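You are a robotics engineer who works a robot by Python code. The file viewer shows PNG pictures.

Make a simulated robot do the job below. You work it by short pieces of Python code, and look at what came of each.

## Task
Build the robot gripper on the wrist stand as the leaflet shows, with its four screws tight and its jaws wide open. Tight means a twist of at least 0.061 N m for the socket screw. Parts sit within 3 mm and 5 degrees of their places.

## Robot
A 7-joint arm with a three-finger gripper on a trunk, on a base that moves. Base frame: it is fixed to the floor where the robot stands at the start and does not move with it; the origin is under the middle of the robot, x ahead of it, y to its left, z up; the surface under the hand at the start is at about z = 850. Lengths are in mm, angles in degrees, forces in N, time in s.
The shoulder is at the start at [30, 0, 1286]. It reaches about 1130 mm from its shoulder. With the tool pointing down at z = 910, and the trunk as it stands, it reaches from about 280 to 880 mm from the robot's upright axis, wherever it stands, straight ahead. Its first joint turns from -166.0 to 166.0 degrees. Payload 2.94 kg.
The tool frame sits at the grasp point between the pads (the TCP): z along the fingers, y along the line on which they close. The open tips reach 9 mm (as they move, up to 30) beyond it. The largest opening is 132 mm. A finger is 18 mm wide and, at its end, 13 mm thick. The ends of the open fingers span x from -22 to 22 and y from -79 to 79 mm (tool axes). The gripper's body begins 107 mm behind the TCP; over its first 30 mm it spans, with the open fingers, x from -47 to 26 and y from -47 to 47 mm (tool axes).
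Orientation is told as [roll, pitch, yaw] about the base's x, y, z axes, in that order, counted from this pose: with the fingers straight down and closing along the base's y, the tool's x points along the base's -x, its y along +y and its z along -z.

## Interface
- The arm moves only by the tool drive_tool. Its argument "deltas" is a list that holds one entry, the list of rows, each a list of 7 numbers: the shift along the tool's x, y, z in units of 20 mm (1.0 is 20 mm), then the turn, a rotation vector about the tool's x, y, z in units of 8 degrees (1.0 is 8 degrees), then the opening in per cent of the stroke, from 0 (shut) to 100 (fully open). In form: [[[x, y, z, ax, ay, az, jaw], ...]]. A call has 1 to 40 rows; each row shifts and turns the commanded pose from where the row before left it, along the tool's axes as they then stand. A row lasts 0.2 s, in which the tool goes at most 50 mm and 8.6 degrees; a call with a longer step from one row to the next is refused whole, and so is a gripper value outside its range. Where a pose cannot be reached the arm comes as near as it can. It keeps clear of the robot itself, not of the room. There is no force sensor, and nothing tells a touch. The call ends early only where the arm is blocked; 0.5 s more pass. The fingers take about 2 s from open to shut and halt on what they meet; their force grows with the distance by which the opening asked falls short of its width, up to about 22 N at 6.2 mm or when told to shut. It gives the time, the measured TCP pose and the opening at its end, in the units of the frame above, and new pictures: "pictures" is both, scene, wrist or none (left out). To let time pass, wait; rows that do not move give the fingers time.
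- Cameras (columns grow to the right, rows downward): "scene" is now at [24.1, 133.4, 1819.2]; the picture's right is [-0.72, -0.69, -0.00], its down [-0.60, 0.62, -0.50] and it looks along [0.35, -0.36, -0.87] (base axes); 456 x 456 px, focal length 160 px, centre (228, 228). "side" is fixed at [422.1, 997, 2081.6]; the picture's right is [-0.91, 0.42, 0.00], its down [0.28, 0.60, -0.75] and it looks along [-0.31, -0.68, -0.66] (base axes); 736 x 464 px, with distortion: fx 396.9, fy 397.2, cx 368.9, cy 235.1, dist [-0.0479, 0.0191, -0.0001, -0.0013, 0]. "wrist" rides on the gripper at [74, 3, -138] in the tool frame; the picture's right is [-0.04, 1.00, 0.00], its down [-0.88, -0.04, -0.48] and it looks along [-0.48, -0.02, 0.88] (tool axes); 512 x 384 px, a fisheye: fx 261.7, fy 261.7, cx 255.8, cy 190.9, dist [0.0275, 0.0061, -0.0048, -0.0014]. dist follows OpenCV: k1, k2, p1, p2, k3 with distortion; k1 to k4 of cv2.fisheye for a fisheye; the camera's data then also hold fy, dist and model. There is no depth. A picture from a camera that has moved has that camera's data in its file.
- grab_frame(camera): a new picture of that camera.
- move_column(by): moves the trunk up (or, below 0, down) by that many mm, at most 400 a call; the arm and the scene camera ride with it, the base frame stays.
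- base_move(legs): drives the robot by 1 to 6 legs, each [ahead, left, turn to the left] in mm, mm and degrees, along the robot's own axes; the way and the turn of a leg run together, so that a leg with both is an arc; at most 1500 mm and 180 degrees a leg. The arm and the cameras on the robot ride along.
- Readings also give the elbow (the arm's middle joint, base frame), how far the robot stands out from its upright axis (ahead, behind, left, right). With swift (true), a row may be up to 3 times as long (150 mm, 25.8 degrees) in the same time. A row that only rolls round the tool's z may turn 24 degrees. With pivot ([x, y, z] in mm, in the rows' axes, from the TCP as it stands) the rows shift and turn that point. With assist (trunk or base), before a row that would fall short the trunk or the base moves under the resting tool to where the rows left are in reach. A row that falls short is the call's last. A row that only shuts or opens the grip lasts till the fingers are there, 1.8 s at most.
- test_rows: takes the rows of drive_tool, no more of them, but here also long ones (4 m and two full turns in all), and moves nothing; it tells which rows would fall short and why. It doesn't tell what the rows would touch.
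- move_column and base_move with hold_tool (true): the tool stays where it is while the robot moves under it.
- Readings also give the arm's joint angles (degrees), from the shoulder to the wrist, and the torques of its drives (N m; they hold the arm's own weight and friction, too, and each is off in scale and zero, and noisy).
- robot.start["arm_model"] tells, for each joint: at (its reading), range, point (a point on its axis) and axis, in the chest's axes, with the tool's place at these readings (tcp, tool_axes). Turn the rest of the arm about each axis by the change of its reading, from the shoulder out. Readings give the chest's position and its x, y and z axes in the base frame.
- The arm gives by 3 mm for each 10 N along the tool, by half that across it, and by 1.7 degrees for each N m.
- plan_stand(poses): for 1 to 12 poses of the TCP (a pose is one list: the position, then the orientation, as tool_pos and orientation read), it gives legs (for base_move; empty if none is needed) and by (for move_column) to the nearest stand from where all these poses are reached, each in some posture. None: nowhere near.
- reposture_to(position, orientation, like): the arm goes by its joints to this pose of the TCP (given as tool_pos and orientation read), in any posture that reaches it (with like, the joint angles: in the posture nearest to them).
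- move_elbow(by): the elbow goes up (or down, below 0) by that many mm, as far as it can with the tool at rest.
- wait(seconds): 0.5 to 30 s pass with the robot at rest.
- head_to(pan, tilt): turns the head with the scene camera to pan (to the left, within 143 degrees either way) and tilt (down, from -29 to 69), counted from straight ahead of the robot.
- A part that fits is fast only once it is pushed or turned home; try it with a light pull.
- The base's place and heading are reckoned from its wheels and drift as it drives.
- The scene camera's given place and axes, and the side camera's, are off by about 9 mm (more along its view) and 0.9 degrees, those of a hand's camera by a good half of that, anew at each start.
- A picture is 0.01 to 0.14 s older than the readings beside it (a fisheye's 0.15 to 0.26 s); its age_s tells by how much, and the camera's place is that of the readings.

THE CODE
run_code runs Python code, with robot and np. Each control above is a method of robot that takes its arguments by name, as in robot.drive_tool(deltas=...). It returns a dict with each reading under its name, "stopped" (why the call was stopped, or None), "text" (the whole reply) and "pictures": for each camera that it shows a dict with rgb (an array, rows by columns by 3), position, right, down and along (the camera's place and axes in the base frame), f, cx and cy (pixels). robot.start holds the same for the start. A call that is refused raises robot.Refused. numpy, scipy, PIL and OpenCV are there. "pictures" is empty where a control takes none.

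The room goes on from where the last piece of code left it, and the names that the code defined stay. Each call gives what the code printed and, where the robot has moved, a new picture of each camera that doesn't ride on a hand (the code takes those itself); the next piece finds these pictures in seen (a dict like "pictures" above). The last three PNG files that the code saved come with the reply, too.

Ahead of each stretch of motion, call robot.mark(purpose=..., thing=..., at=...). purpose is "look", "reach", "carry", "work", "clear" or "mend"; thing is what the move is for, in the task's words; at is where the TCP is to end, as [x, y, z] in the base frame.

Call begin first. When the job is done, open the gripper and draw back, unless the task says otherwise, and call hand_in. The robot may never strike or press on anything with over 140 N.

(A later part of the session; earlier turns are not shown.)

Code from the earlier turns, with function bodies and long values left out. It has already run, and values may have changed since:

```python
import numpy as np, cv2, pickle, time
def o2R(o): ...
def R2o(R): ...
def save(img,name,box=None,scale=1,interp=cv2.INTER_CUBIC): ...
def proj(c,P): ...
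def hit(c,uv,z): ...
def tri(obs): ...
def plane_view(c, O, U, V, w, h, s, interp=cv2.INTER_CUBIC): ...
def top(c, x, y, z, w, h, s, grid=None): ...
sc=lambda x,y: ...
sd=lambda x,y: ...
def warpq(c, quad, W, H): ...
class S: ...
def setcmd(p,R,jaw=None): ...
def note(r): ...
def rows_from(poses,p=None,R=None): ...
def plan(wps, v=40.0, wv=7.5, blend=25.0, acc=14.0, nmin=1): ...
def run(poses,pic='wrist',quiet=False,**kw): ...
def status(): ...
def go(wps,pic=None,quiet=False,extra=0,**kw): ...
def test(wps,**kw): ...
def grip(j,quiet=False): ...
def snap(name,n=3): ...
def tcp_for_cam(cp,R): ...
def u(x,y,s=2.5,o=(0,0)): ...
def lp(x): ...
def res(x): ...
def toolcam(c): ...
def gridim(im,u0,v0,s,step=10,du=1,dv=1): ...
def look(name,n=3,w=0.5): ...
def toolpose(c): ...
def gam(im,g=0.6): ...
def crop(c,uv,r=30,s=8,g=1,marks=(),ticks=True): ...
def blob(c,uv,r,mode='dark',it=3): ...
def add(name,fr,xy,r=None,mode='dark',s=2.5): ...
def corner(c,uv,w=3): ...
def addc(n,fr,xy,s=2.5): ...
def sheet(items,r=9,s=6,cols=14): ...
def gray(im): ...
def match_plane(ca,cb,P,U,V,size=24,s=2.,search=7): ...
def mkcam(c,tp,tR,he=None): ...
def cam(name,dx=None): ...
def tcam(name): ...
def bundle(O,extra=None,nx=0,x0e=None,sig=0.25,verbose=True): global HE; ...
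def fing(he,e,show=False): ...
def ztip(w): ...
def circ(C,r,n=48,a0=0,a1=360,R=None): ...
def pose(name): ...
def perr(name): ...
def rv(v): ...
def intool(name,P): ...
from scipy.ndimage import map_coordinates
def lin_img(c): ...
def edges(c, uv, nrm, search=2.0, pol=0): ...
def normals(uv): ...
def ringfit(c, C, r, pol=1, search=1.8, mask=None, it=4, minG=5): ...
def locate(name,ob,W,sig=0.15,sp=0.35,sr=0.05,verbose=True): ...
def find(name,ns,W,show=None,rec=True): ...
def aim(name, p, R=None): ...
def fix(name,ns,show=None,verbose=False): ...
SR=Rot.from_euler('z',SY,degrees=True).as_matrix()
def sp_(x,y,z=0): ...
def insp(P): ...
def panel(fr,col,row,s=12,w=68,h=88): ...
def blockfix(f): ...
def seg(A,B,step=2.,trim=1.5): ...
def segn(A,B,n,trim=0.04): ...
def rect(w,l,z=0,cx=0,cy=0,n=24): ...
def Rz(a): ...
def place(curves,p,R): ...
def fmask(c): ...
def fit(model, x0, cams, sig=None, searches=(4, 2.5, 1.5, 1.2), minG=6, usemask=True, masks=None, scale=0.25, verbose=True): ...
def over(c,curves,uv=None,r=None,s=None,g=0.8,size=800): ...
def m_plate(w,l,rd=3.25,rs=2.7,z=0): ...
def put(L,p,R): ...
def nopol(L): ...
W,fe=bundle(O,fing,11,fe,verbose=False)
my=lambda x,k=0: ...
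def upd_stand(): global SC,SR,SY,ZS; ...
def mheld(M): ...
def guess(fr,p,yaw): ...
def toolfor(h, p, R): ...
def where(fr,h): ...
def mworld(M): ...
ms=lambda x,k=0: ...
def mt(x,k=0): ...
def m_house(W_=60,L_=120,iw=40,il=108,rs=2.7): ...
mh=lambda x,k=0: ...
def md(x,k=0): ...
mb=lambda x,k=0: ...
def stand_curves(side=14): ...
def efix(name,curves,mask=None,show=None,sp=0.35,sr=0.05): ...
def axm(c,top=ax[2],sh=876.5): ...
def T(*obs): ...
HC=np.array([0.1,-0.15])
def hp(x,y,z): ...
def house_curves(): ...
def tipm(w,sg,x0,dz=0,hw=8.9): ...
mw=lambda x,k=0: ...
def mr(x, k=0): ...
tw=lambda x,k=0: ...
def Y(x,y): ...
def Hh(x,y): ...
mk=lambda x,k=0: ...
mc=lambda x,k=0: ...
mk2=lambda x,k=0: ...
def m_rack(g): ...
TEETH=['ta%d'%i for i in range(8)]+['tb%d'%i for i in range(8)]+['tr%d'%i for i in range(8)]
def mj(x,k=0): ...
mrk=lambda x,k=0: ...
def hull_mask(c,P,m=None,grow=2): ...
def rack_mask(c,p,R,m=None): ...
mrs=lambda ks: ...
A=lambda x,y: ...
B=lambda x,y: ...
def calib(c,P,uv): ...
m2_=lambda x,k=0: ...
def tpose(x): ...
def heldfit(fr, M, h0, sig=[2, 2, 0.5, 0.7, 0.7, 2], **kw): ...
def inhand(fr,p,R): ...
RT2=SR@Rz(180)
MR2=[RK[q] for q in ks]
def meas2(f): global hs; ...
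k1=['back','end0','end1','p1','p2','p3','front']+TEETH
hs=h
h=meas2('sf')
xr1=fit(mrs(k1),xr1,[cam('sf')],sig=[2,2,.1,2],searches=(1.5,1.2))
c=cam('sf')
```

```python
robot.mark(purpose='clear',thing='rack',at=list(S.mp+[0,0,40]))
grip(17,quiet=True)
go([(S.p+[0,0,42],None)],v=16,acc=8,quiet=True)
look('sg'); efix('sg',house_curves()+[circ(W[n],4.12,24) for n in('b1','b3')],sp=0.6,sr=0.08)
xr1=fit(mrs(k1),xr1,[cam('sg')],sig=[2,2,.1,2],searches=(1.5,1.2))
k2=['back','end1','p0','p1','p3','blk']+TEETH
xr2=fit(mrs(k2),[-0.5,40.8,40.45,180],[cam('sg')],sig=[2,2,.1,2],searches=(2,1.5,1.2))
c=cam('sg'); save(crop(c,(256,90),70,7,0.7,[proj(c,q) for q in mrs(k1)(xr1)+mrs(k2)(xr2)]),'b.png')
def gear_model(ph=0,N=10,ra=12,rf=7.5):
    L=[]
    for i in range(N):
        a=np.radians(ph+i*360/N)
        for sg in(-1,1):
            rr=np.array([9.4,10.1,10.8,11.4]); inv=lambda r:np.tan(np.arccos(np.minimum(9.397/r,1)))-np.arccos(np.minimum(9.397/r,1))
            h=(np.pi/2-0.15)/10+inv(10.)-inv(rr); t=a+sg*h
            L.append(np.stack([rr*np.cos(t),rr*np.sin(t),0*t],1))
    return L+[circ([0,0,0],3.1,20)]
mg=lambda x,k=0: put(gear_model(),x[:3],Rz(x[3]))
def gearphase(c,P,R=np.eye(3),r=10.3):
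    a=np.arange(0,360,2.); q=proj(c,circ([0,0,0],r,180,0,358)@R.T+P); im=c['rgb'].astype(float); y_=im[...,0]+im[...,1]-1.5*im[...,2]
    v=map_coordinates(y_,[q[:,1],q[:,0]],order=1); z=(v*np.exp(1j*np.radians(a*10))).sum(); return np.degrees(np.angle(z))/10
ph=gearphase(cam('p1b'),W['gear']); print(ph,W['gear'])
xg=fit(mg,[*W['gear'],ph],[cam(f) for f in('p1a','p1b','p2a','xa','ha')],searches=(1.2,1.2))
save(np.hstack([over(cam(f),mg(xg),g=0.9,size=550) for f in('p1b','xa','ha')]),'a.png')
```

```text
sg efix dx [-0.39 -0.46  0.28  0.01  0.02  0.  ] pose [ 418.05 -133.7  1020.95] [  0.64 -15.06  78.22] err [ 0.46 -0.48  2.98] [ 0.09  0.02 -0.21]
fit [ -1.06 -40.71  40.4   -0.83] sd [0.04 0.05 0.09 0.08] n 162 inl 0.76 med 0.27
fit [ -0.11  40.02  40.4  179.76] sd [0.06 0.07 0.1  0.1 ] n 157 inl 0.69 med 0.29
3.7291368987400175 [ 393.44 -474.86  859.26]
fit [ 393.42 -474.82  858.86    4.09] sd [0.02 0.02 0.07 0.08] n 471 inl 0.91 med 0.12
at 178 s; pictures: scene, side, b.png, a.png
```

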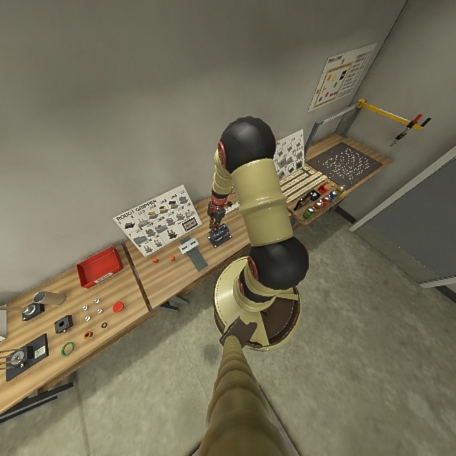

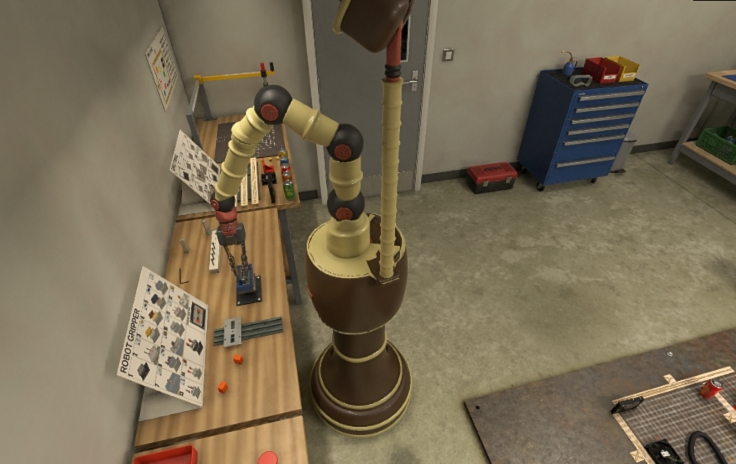

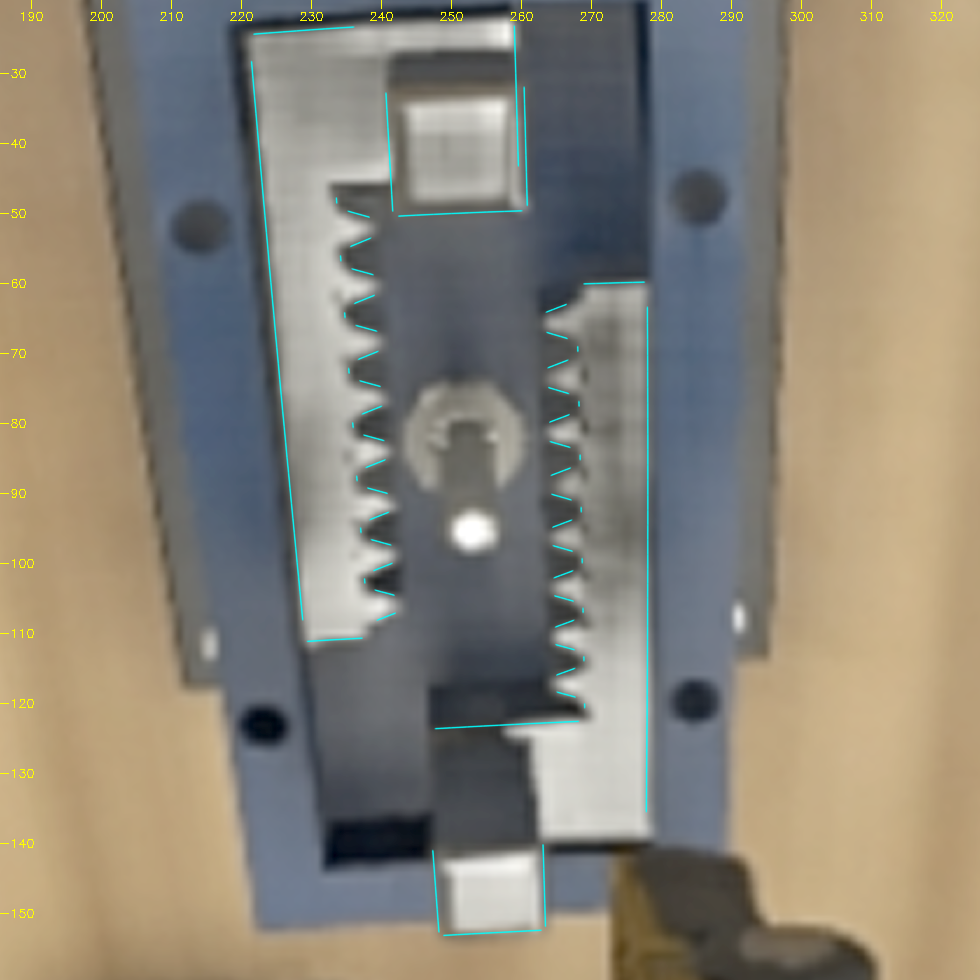

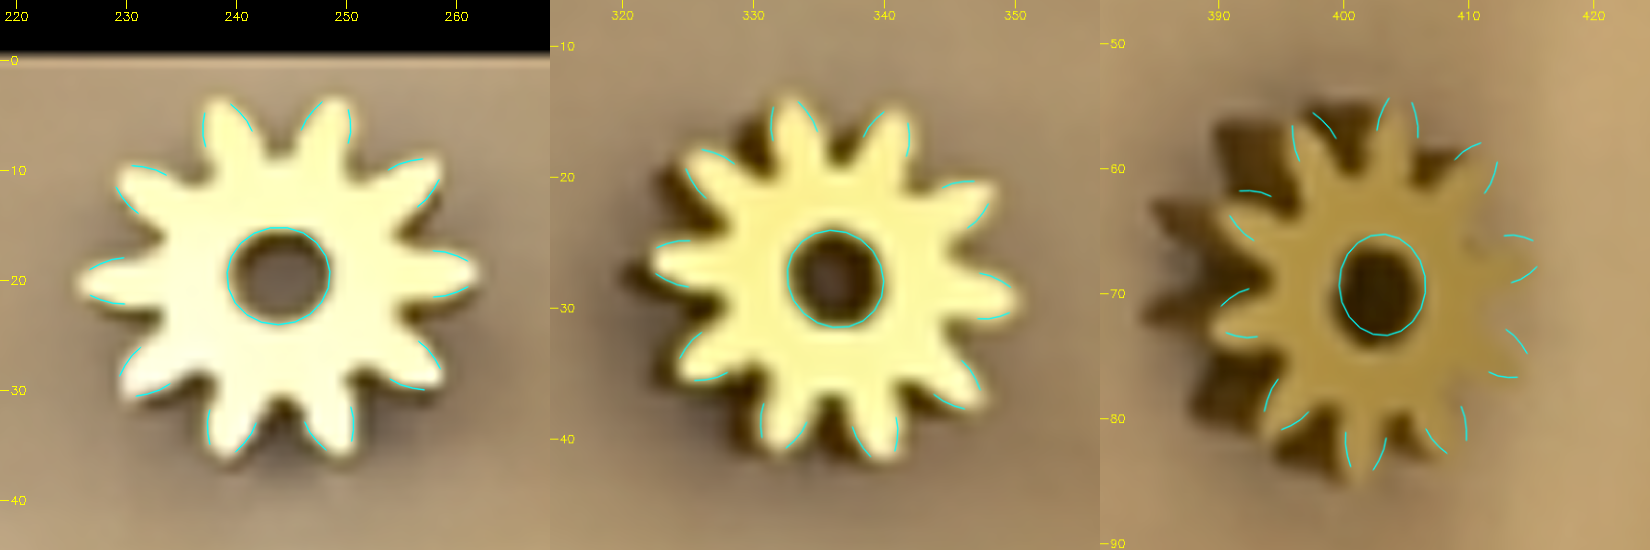

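```python
RG=o2R([0,0,xg[3]+72-90]); pg=np.array([xg[0],xg[1],882.2])-RG@[0,1.0,0]
robot.mark(purpose='reach',thing='pinion',at=list(pg))
a=aim('xa',pg,RG)
go([(a[0]+[5,70,130],rv([0,0,15])@a[1],24),(a[0]+[0,0,60],a[1]),(a[0]+[0,0,14],None)],v=36,acc=9,blend=25,extra=1)
look('ga'); print(perr('ga'))
x=fit(mg,xg,[cam('ga')],sig=[5,5,.05,5],searches=(2.5,1.5,1.2)); print(intool('ga',x[:3]))
save(over(cam('ga'),mg(x),r=35,g=0.8,size=900),'a.png')
```

```text
t 182.6 pos [394.7, -475.1, 896.2] ori [0.2, 0.2, -14.1] w 31.6 err [-0.8  0.4  2.6] [ 0.04  0.09 -0.1 ] 
  q [52.8, 32.6, 40.4, 75.8, 0.4, 31.3, -39.0] tq [0.29, -32.11, -21.11, -9.76, -0.02, -0.04, -0.01] chest z 1283.9
(array([-2.28, -0.34,  3.32]), array([ 0.07,  0.04, -0.1 ]))
fit [ 392.93 -474.82  858.86    4.16] sd [0.04 0.03 0.05 0.17] n 91 inl 0.99 med 0.14
[ 0.47  0.74 38.04]
at 183 s; pictures: scene, side, a.png
```

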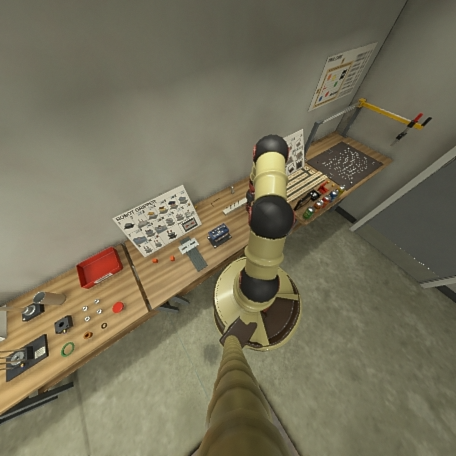

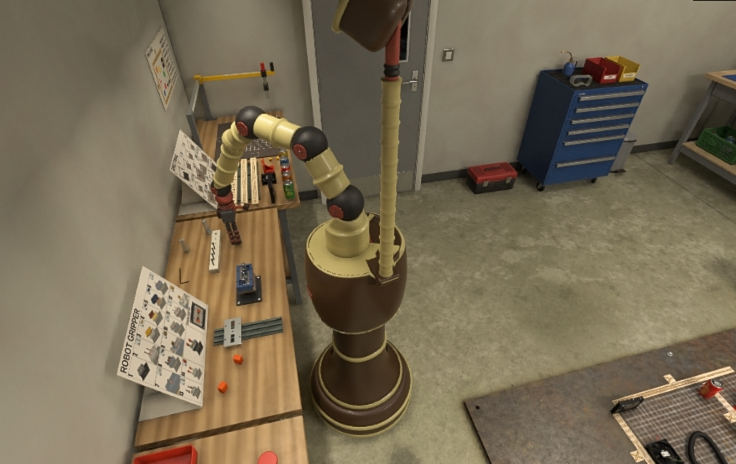

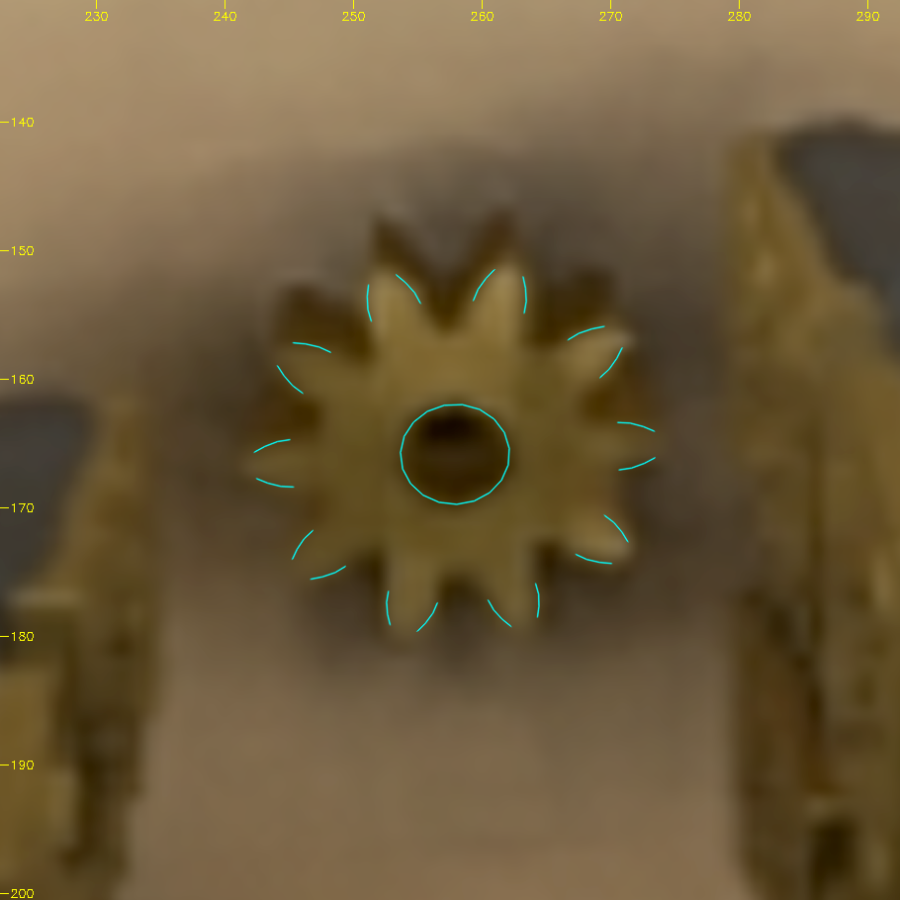

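```python
xg=x.copy(); RG=o2R([0,0,xg[3]+72-90]); pg=np.array([xg[0],xg[1],882.8])-RG@[0,1.0,0]
a=aim('ga',pg,RG)
go([a],v=6,acc=4,extra=1)
look('gb'); x=fit(mg,xg,[cam('gb')],sig=[5,5,.05,5],searches=(2.5,1.5,1.2)); t=intool('gb',x[:3]); print(t,perr('gb'))
if abs(t[2]-24)<1.0 and abs(t[0])<1.5:
    grip(0,quiet=True); look('gc'); print(S.w)
    MG=gear_model(); hg=heldfit('gc',MG,inhand('gb',x[:3],Rz(x[3])),sig=[2,2,.05,.03,.03,5],searches=(2,1.5,1.2)); print(hg[0])
    save(over(tcam('gc'),put(MG,*hg),r=30,g=0.8,size=900),'a.png')
```

```text
t 184.2 pos [394.1, -474.1, 883.1] ori [0.2, -0.2, -13.6] w 31.6 err [-0.9  1.3  3.6] [ 0.22 -0.2   0.14] 
  q [52.7, 33.5, 40.9, 75.5, 0.4, 29.8, -39.5] tq [0.19, -32.28, -20.47, -8.56, 0.0, -0.07, 0.0] chest z 1283.9
fit [ 392.91 -474.64  858.85    4.18] sd [0.04 0.03 0.05 0.15] n 97 inl 0.98 med 0.13
[ 0.83 -0.49 23.53] (array([-1.19,  1.02,  2.9 ]), array([ 0.2 , -0.06,  0.09]))
21.6
fit [ 0.11  1.4  -0.    0.    0.    0.13] sd [0.05 0.04 0.05 0.03 0.03 0.23] n 57 inl 0.95 med 0.13
[ 1.15  0.88 23.54]
at 186 s; pictures: scene, side, a.png
```

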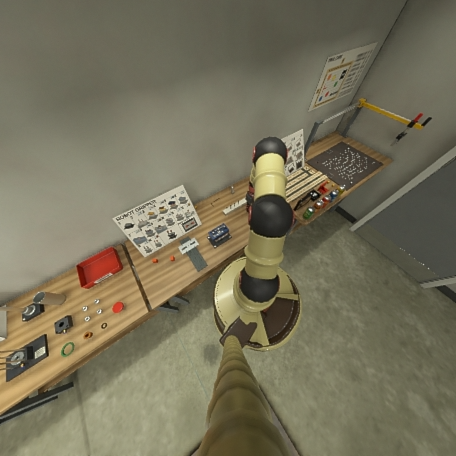

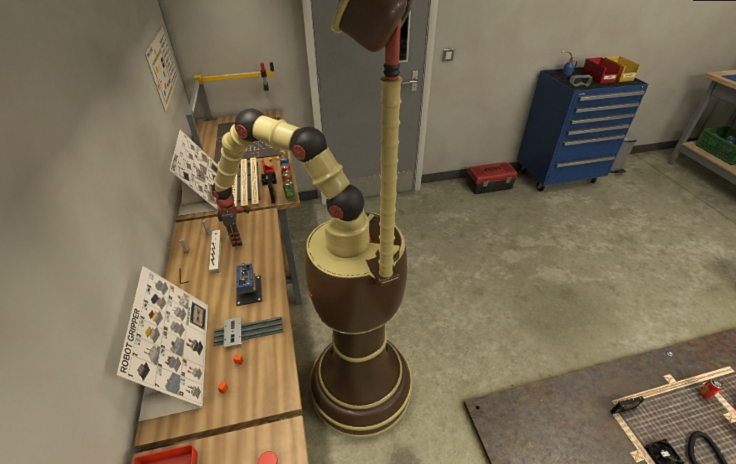

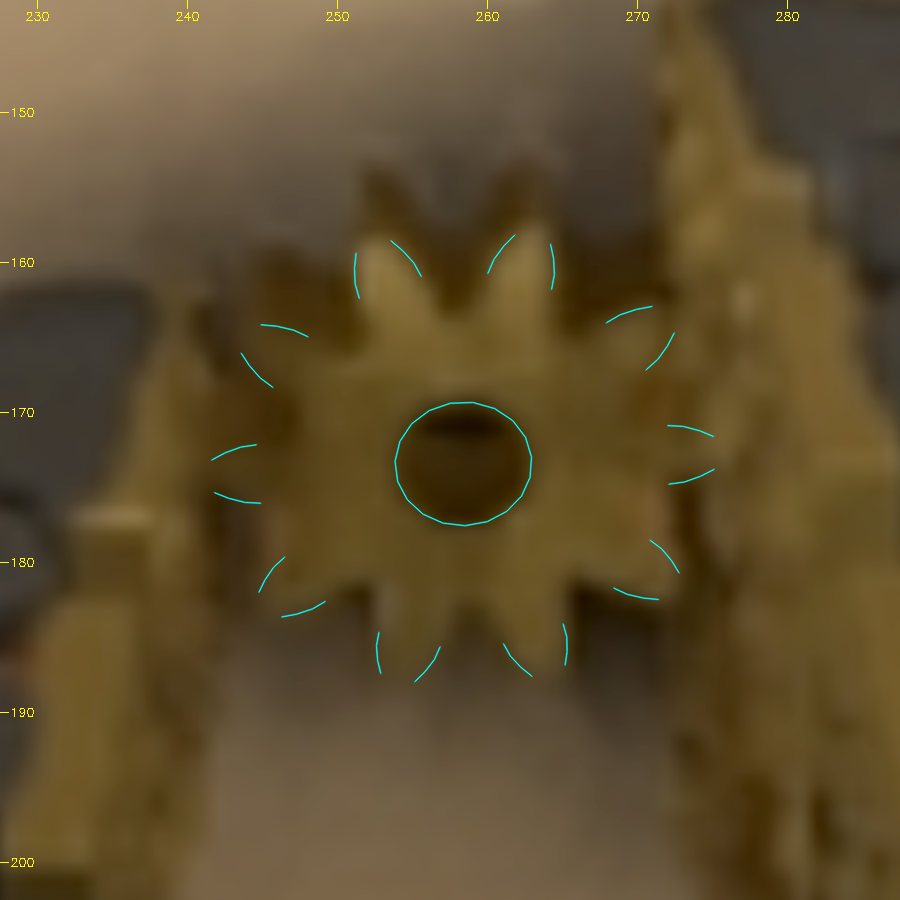

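```python
RTG=SR@Rz(2.95)
pg,Rg=toolfor(hg,hp(0,0,70),RTG); print(R2o(Rg))
robot.mark(purpose='carry',thing='pinion',at=list(pg-[0,0,23]))
a=aim('wg',pg,Rg); p=S.p.copy()
go([(p+[0,0,40],None),(p+[0,70,128],None),(a[0]+[0,0,18],a[1]),(a[0],None)],v=32,acc=8,blend=16,extra=1)
look('gd')
def disc_mask(c,p,R,r,h,m=None): return hull_mask(c,np.vstack([circ([0,0,0],r,16),circ([0,0,-h],r,16)])@R.T+p,m)
def racks_mask(f,m=None):
    for x in(xr1,xr2): m=hull_mask(cam(f),np.array([[a,b,z] for a in(-6,6) for b in(-6,6) for z in(0,25)])@(SR@Rz(x[3])).T+hp(*x[:3]),m)
    return m
def measg(f):
    efix(f,stand_curves()+house_curves(),racks_mask(f,disc_mask(tcam(f),*hg,12,10)))
    h=heldfit(f,MG,hg,sig=[2,2,.05,.03,.03,5],searches=(1.5,1.2)); w=where(f,h); print('pinion',w[0]-[*HC,0],w[1],S.w); return h
h=measg('gd')
c=cam('gd'); save(crop(c,(256,162),40,12,0.7,[proj(tcam('gd'),q) for q in put(MG,*h)]+[proj(c,q) for q in mrs(TEETH)(xr1)+mrs(TEETH)(xr2)]+[proj(c,circ(hp(0,0,31),7.1))]),'a.png'); save(c['rgb'],'b.png',None,2)
```

```text
[  0.15  -0.07 -26.43]
t 190.1 pos [413.2, -169.6, 995.3] ori [0.3, 0.1, -26.5] w 21.6 err [1.6 0.1 2.2] [ 0.32 -0.   -0.02] 
  q [24.2, 2.3, 46.5, 106.5, 0.8, 24.6, 1.5] tq [0.01, -20.76, -17.31, -7.86, -0.08, -0.01, 0.05] chest z 1283.4
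gd efix dx [-0.33  0.77 -0.18  0.05 -0.    0.01] pose [ 412.66 -168.68  995.55] [  0.39   0.12 -26.39] err [1.02 1.01 2.44] [ 0.41 -0.02  0.1 ]
fit [ 0.09 -0.03 -0.    0.    0.    0.3 ] sd [0.06 0.06 0.05 0.03 0.03 0.32] n 47 inl 0.83 med 0.20
pinion [ 0.89  1.05 70.43] [0.29 0.1  3.3 ] 21.6
at 191 s; pictures: scene, side, a.png, b.png
```

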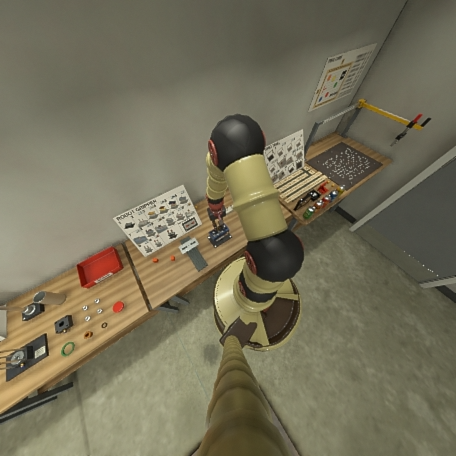

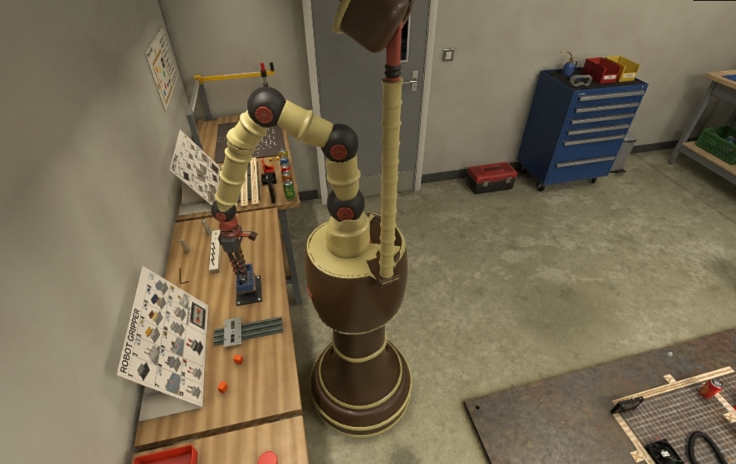

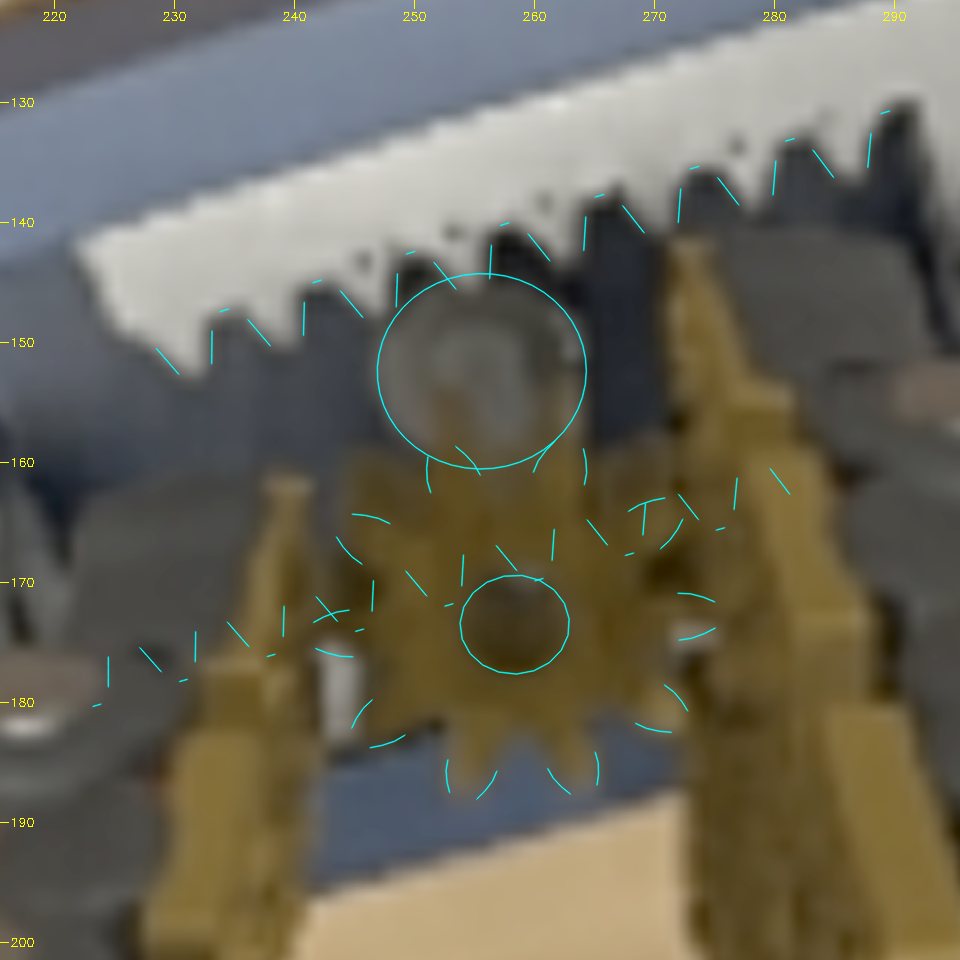

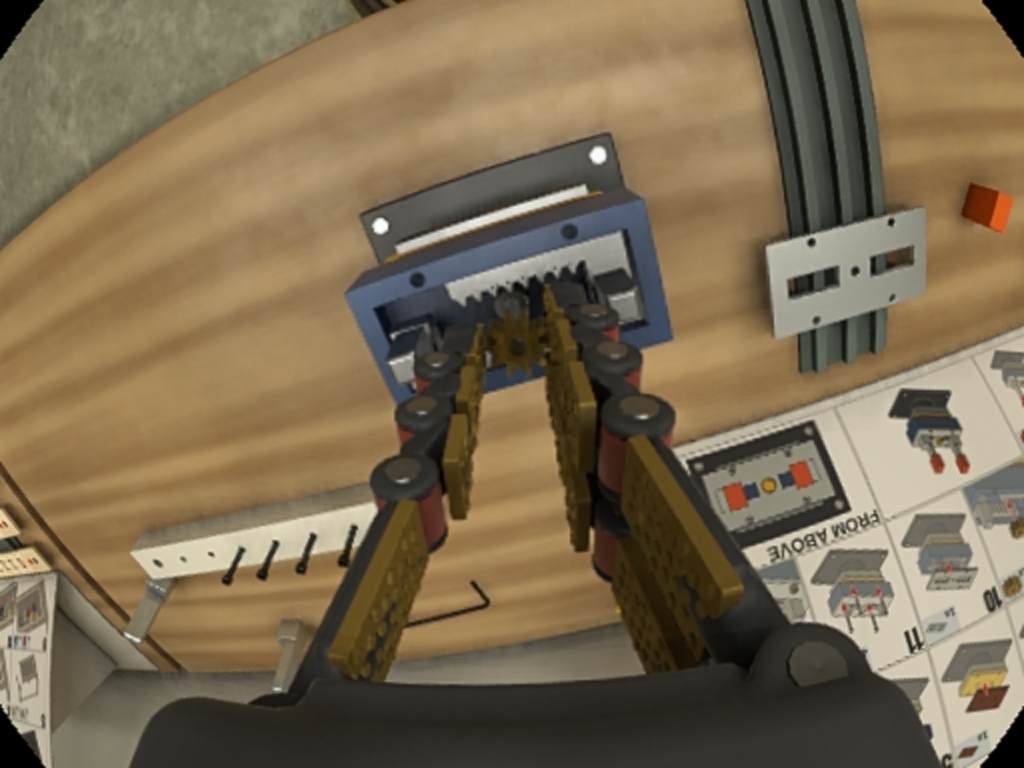

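```python
hg=h
x=fit(mrs(['back','end1']+TEETH),xr2,[cam('gd')],sig=[2,2,.1,2],searches=(1.5,1.2))
xr2[1]=(x[1]*2+xr2[1])/3
ph1=np.degrees((-40.9+12.7+6.283*4.5)/10); ph2=np.degrees(-(xr2[1]+0.04-12.7-6.283*4.5)/10); print(ph1,ph2)
RTG=SR@Rz((ph1+ph2)/2)
go([aim('gd',*toolfor(hg,hp(0,0,68.5),RTG))],v=3,acc=2,quiet=True,extra=1)
look('ge'); h=measg('ge'); w=where('ge',h)
if np.linalg.norm(w[0][:2]-HC)<0.8:
    go([aim('ge',*toolfor(hg,hp(0,0,67),RTG)),aim('ge',*toolfor(hg,hp(0,0,53),RTG))],v=3,acc=2,blend=0,extra=1)
    look('gf'); h=measg('gf')
    c=cam('gf'); save(crop(c,(256,166),35,14,0.6),'a.png')
```

```text
fit [ -0.14  40.17  40.37 179.81] sd [0.06 0.05 0.1  0.09] n 127 inl 0.79 med 0.17
0.421123979421171 4.677618455647964
ge efix dx [ 0.01  0.47  0.42  0.04 -0.02  0.02] pose [ 411.32 -169.33  993.6 ] [  0.15  -0.21 -27.42] err [0.8  1.08 2.42] [ 0.35 -0.15 -0.18]
fit [-0.01 -0.08 -0.    0.    0.    0.16] sd [0.05 0.05 0.05 0.03 0.03 0.25] n 59 inl 0.88 med 0.18
pinion [-0.17 -0.06 68.47] [-0.04 -0.13  2.43] 21.6
t 193.4 pos [410.8, -170.3, 979.8] ori [0.2, 0.0, -26.9] w 21.6 err [0.1 0.2 4.1] [ 0.43 -0.12  0.05] 
  q [24.4, 3.7, 47.7, 105.9, 0.4, 22.3, 2.1] tq [0.43, -20.88, -18.13, -7.37, -0.06, -0.13, 0.01] chest z 1283.4
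gf efix dx [ 0.34 -0.67 -0.32 -0.01 -0.06  0.01] pose [ 410.75 -170.36  978.79] [  0.2   -0.07 -26.9 ] err [0.02 0.13 3.08] [ 0.39 -0.18  0.05]
fit [ 0.02  0.19 -0.   -0.    0.    0.28] sd [0.07 0.06 0.05 0.03 0.03 0.27] n 41 inl 0.80 med 0.24
pinion [-0.57 -0.88 53.66] [ 0.04 -0.02  3.06] 21.6
at 194 s; pictures: scene, side, a.png
```

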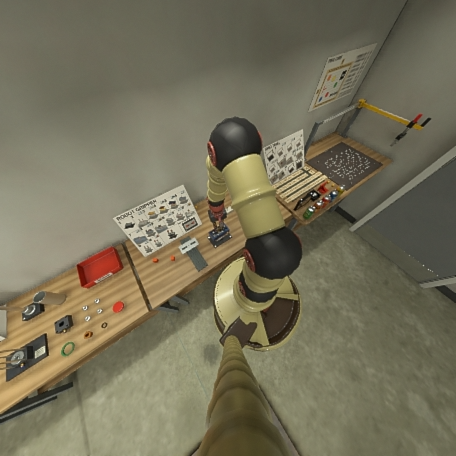

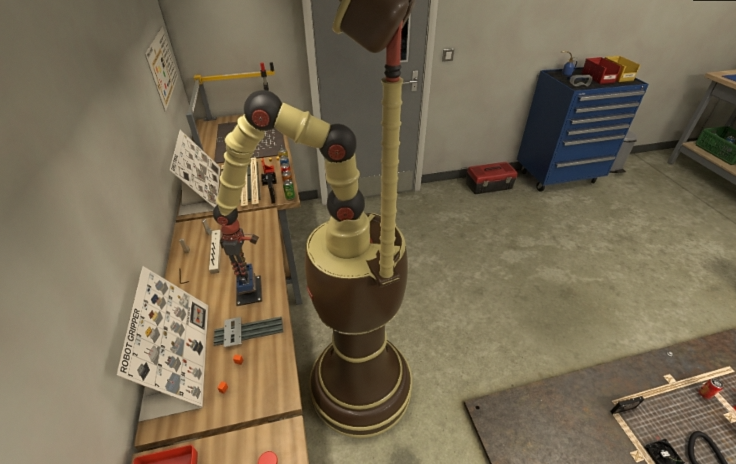

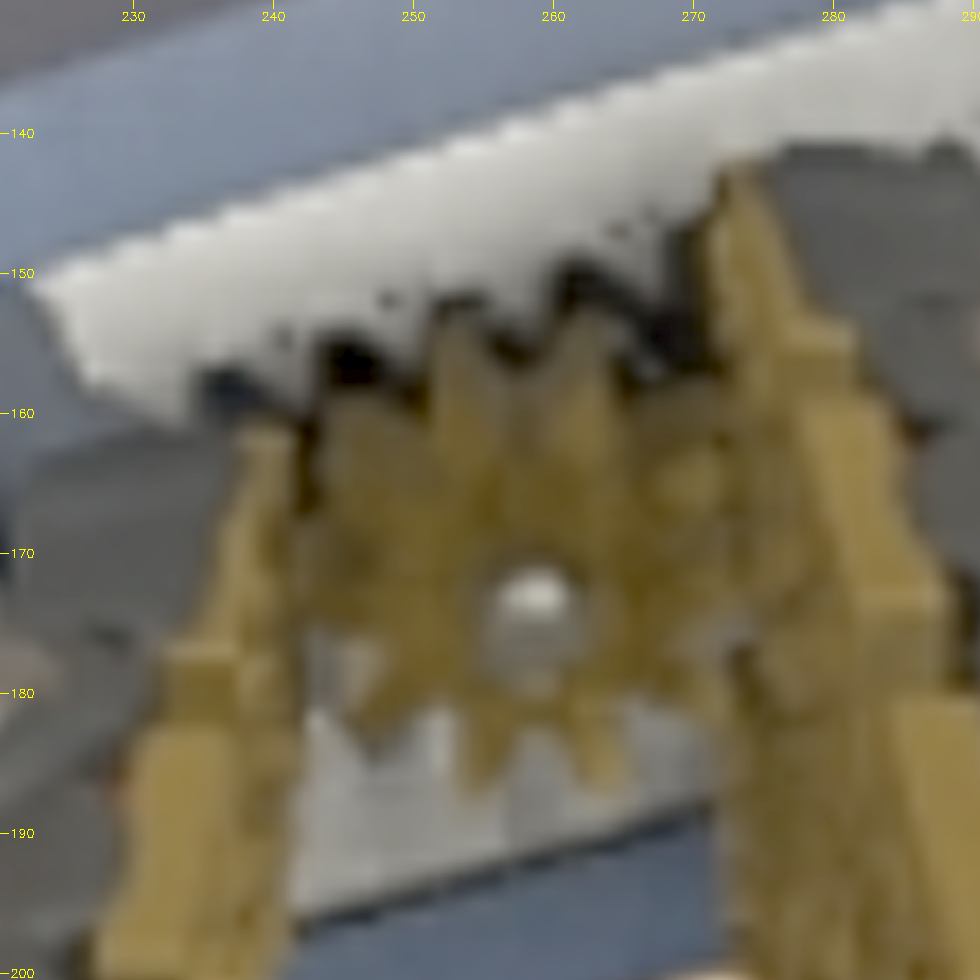

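```python
go([aim('gf',*toolfor(hg,hp(-0.15,-0.35,52),RTG)),aim('gf',*toolfor(hg,hp(-0.15,-0.35,47.3),RTG))],v=2,acc=2,blend=0,extra=1)
look('gg'); h=measg('gg'); print(S.last['joint torques'])
c=cam('gg'); save(crop(c,(256,166),35,14,0.6),'a.png')
```

```text
t 195.6 pos [410.6, -169.4, 973.7] ori [0.3, -0.2, -27.3] w 21.6 err [-0.7  0.5  4.4] [ 0.46 -0.37 -0.11] 
  q [24.3, 4.5, 48.1, 105.4, 0.8, 21.7, 2.2] tq [1.11, -18.82, -16.93, -8.22, -0.23, -0.56, 0.12] chest z 1283.5
gg efix dx [ 0.2  -0.33 -0.46  0.02 -0.02  0.01] pose [ 411.64 -169.51  972.85] [  0.36  -0.12 -27.36] err [0.34 0.35 3.5 ] [ 0.56 -0.32 -0.17]
fit [ 0.09  0.08 -0.    0.    0.   -0.39] sd [0.07 0.06 0.05 0.03 0.03 0.3 ] n 40 inl 0.82 med 0.22
pinion [ 0.26  0.09 47.72] [ 0.19 -0.11  1.93] 21.6
[0.79, -19.6, -16.96, -8.18, -0.16, -0.64, -0.06]
at 196 s; pictures: scene, side, a.png
```

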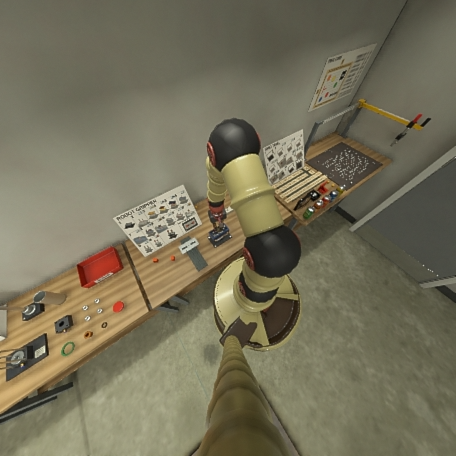

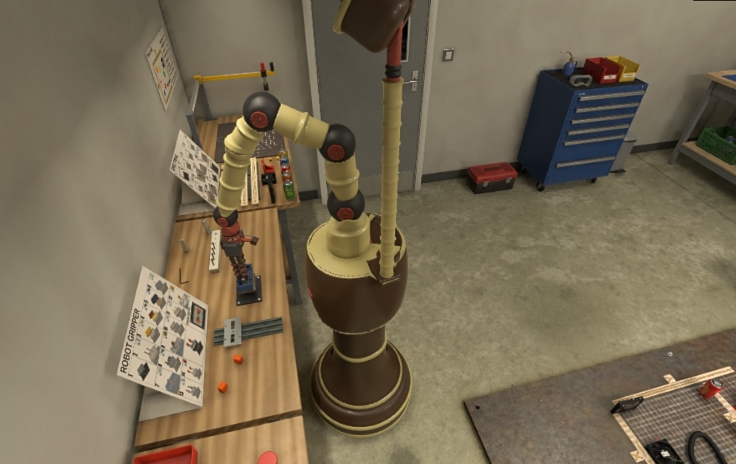

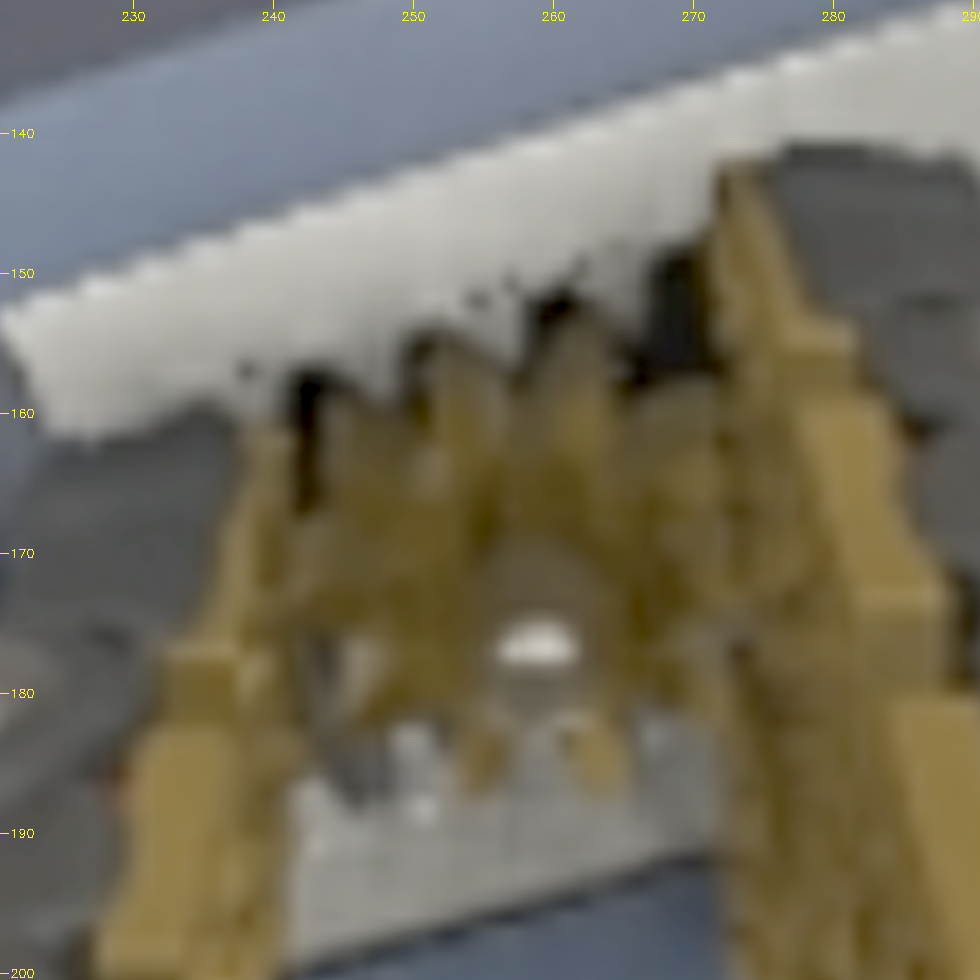

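```python
robot.mark(purpose='clear',thing='pinion',at=list(S.mp+[0,0,35]))
p=S.p+[0,0,1.0]
run([(p,S.R,0),(p,S.R,21)],pic=None,quiet=True)
go([(p+[0,0,36],None)],v=14,acc=8,quiet=True)
look('gh'); efix('gh',stand_curves()+house_curves(),racks_mask('gh'))
mgs=lambda x,k=0: put(MG,hp(*x[:3]),SR@Rz(x[3]))
x=fit(mgs,[0,0,41,2.5],[cam('gh')],sig=[.2,.2,5,5],searches=(2.5,1.5,1.2))
c=cam('gh'); save(np.hstack([crop(c,(256,158),28,14,0.7),crop(c,(256,158),28,14,0.7,[proj(c,q) for q in mgs(x)])]),'a.png')
```

```text
gh efix dx [ 0.31 -0.14 -0.96  0.02 -0.06  0.  ] pose [ 411.89 -169.92 1009.26] [ -0.24   0.1  -27.42] err [ 0.59 -0.07  2.92] [ 0.12  0.15 -0.23]
fit [-0.08 -0.23 39.46  3.69] sd [0.18 0.07 0.52 0.2 ] n 80 inl 0.90 med 0.14
at 199 s; pictures: scene, side, a.png
```

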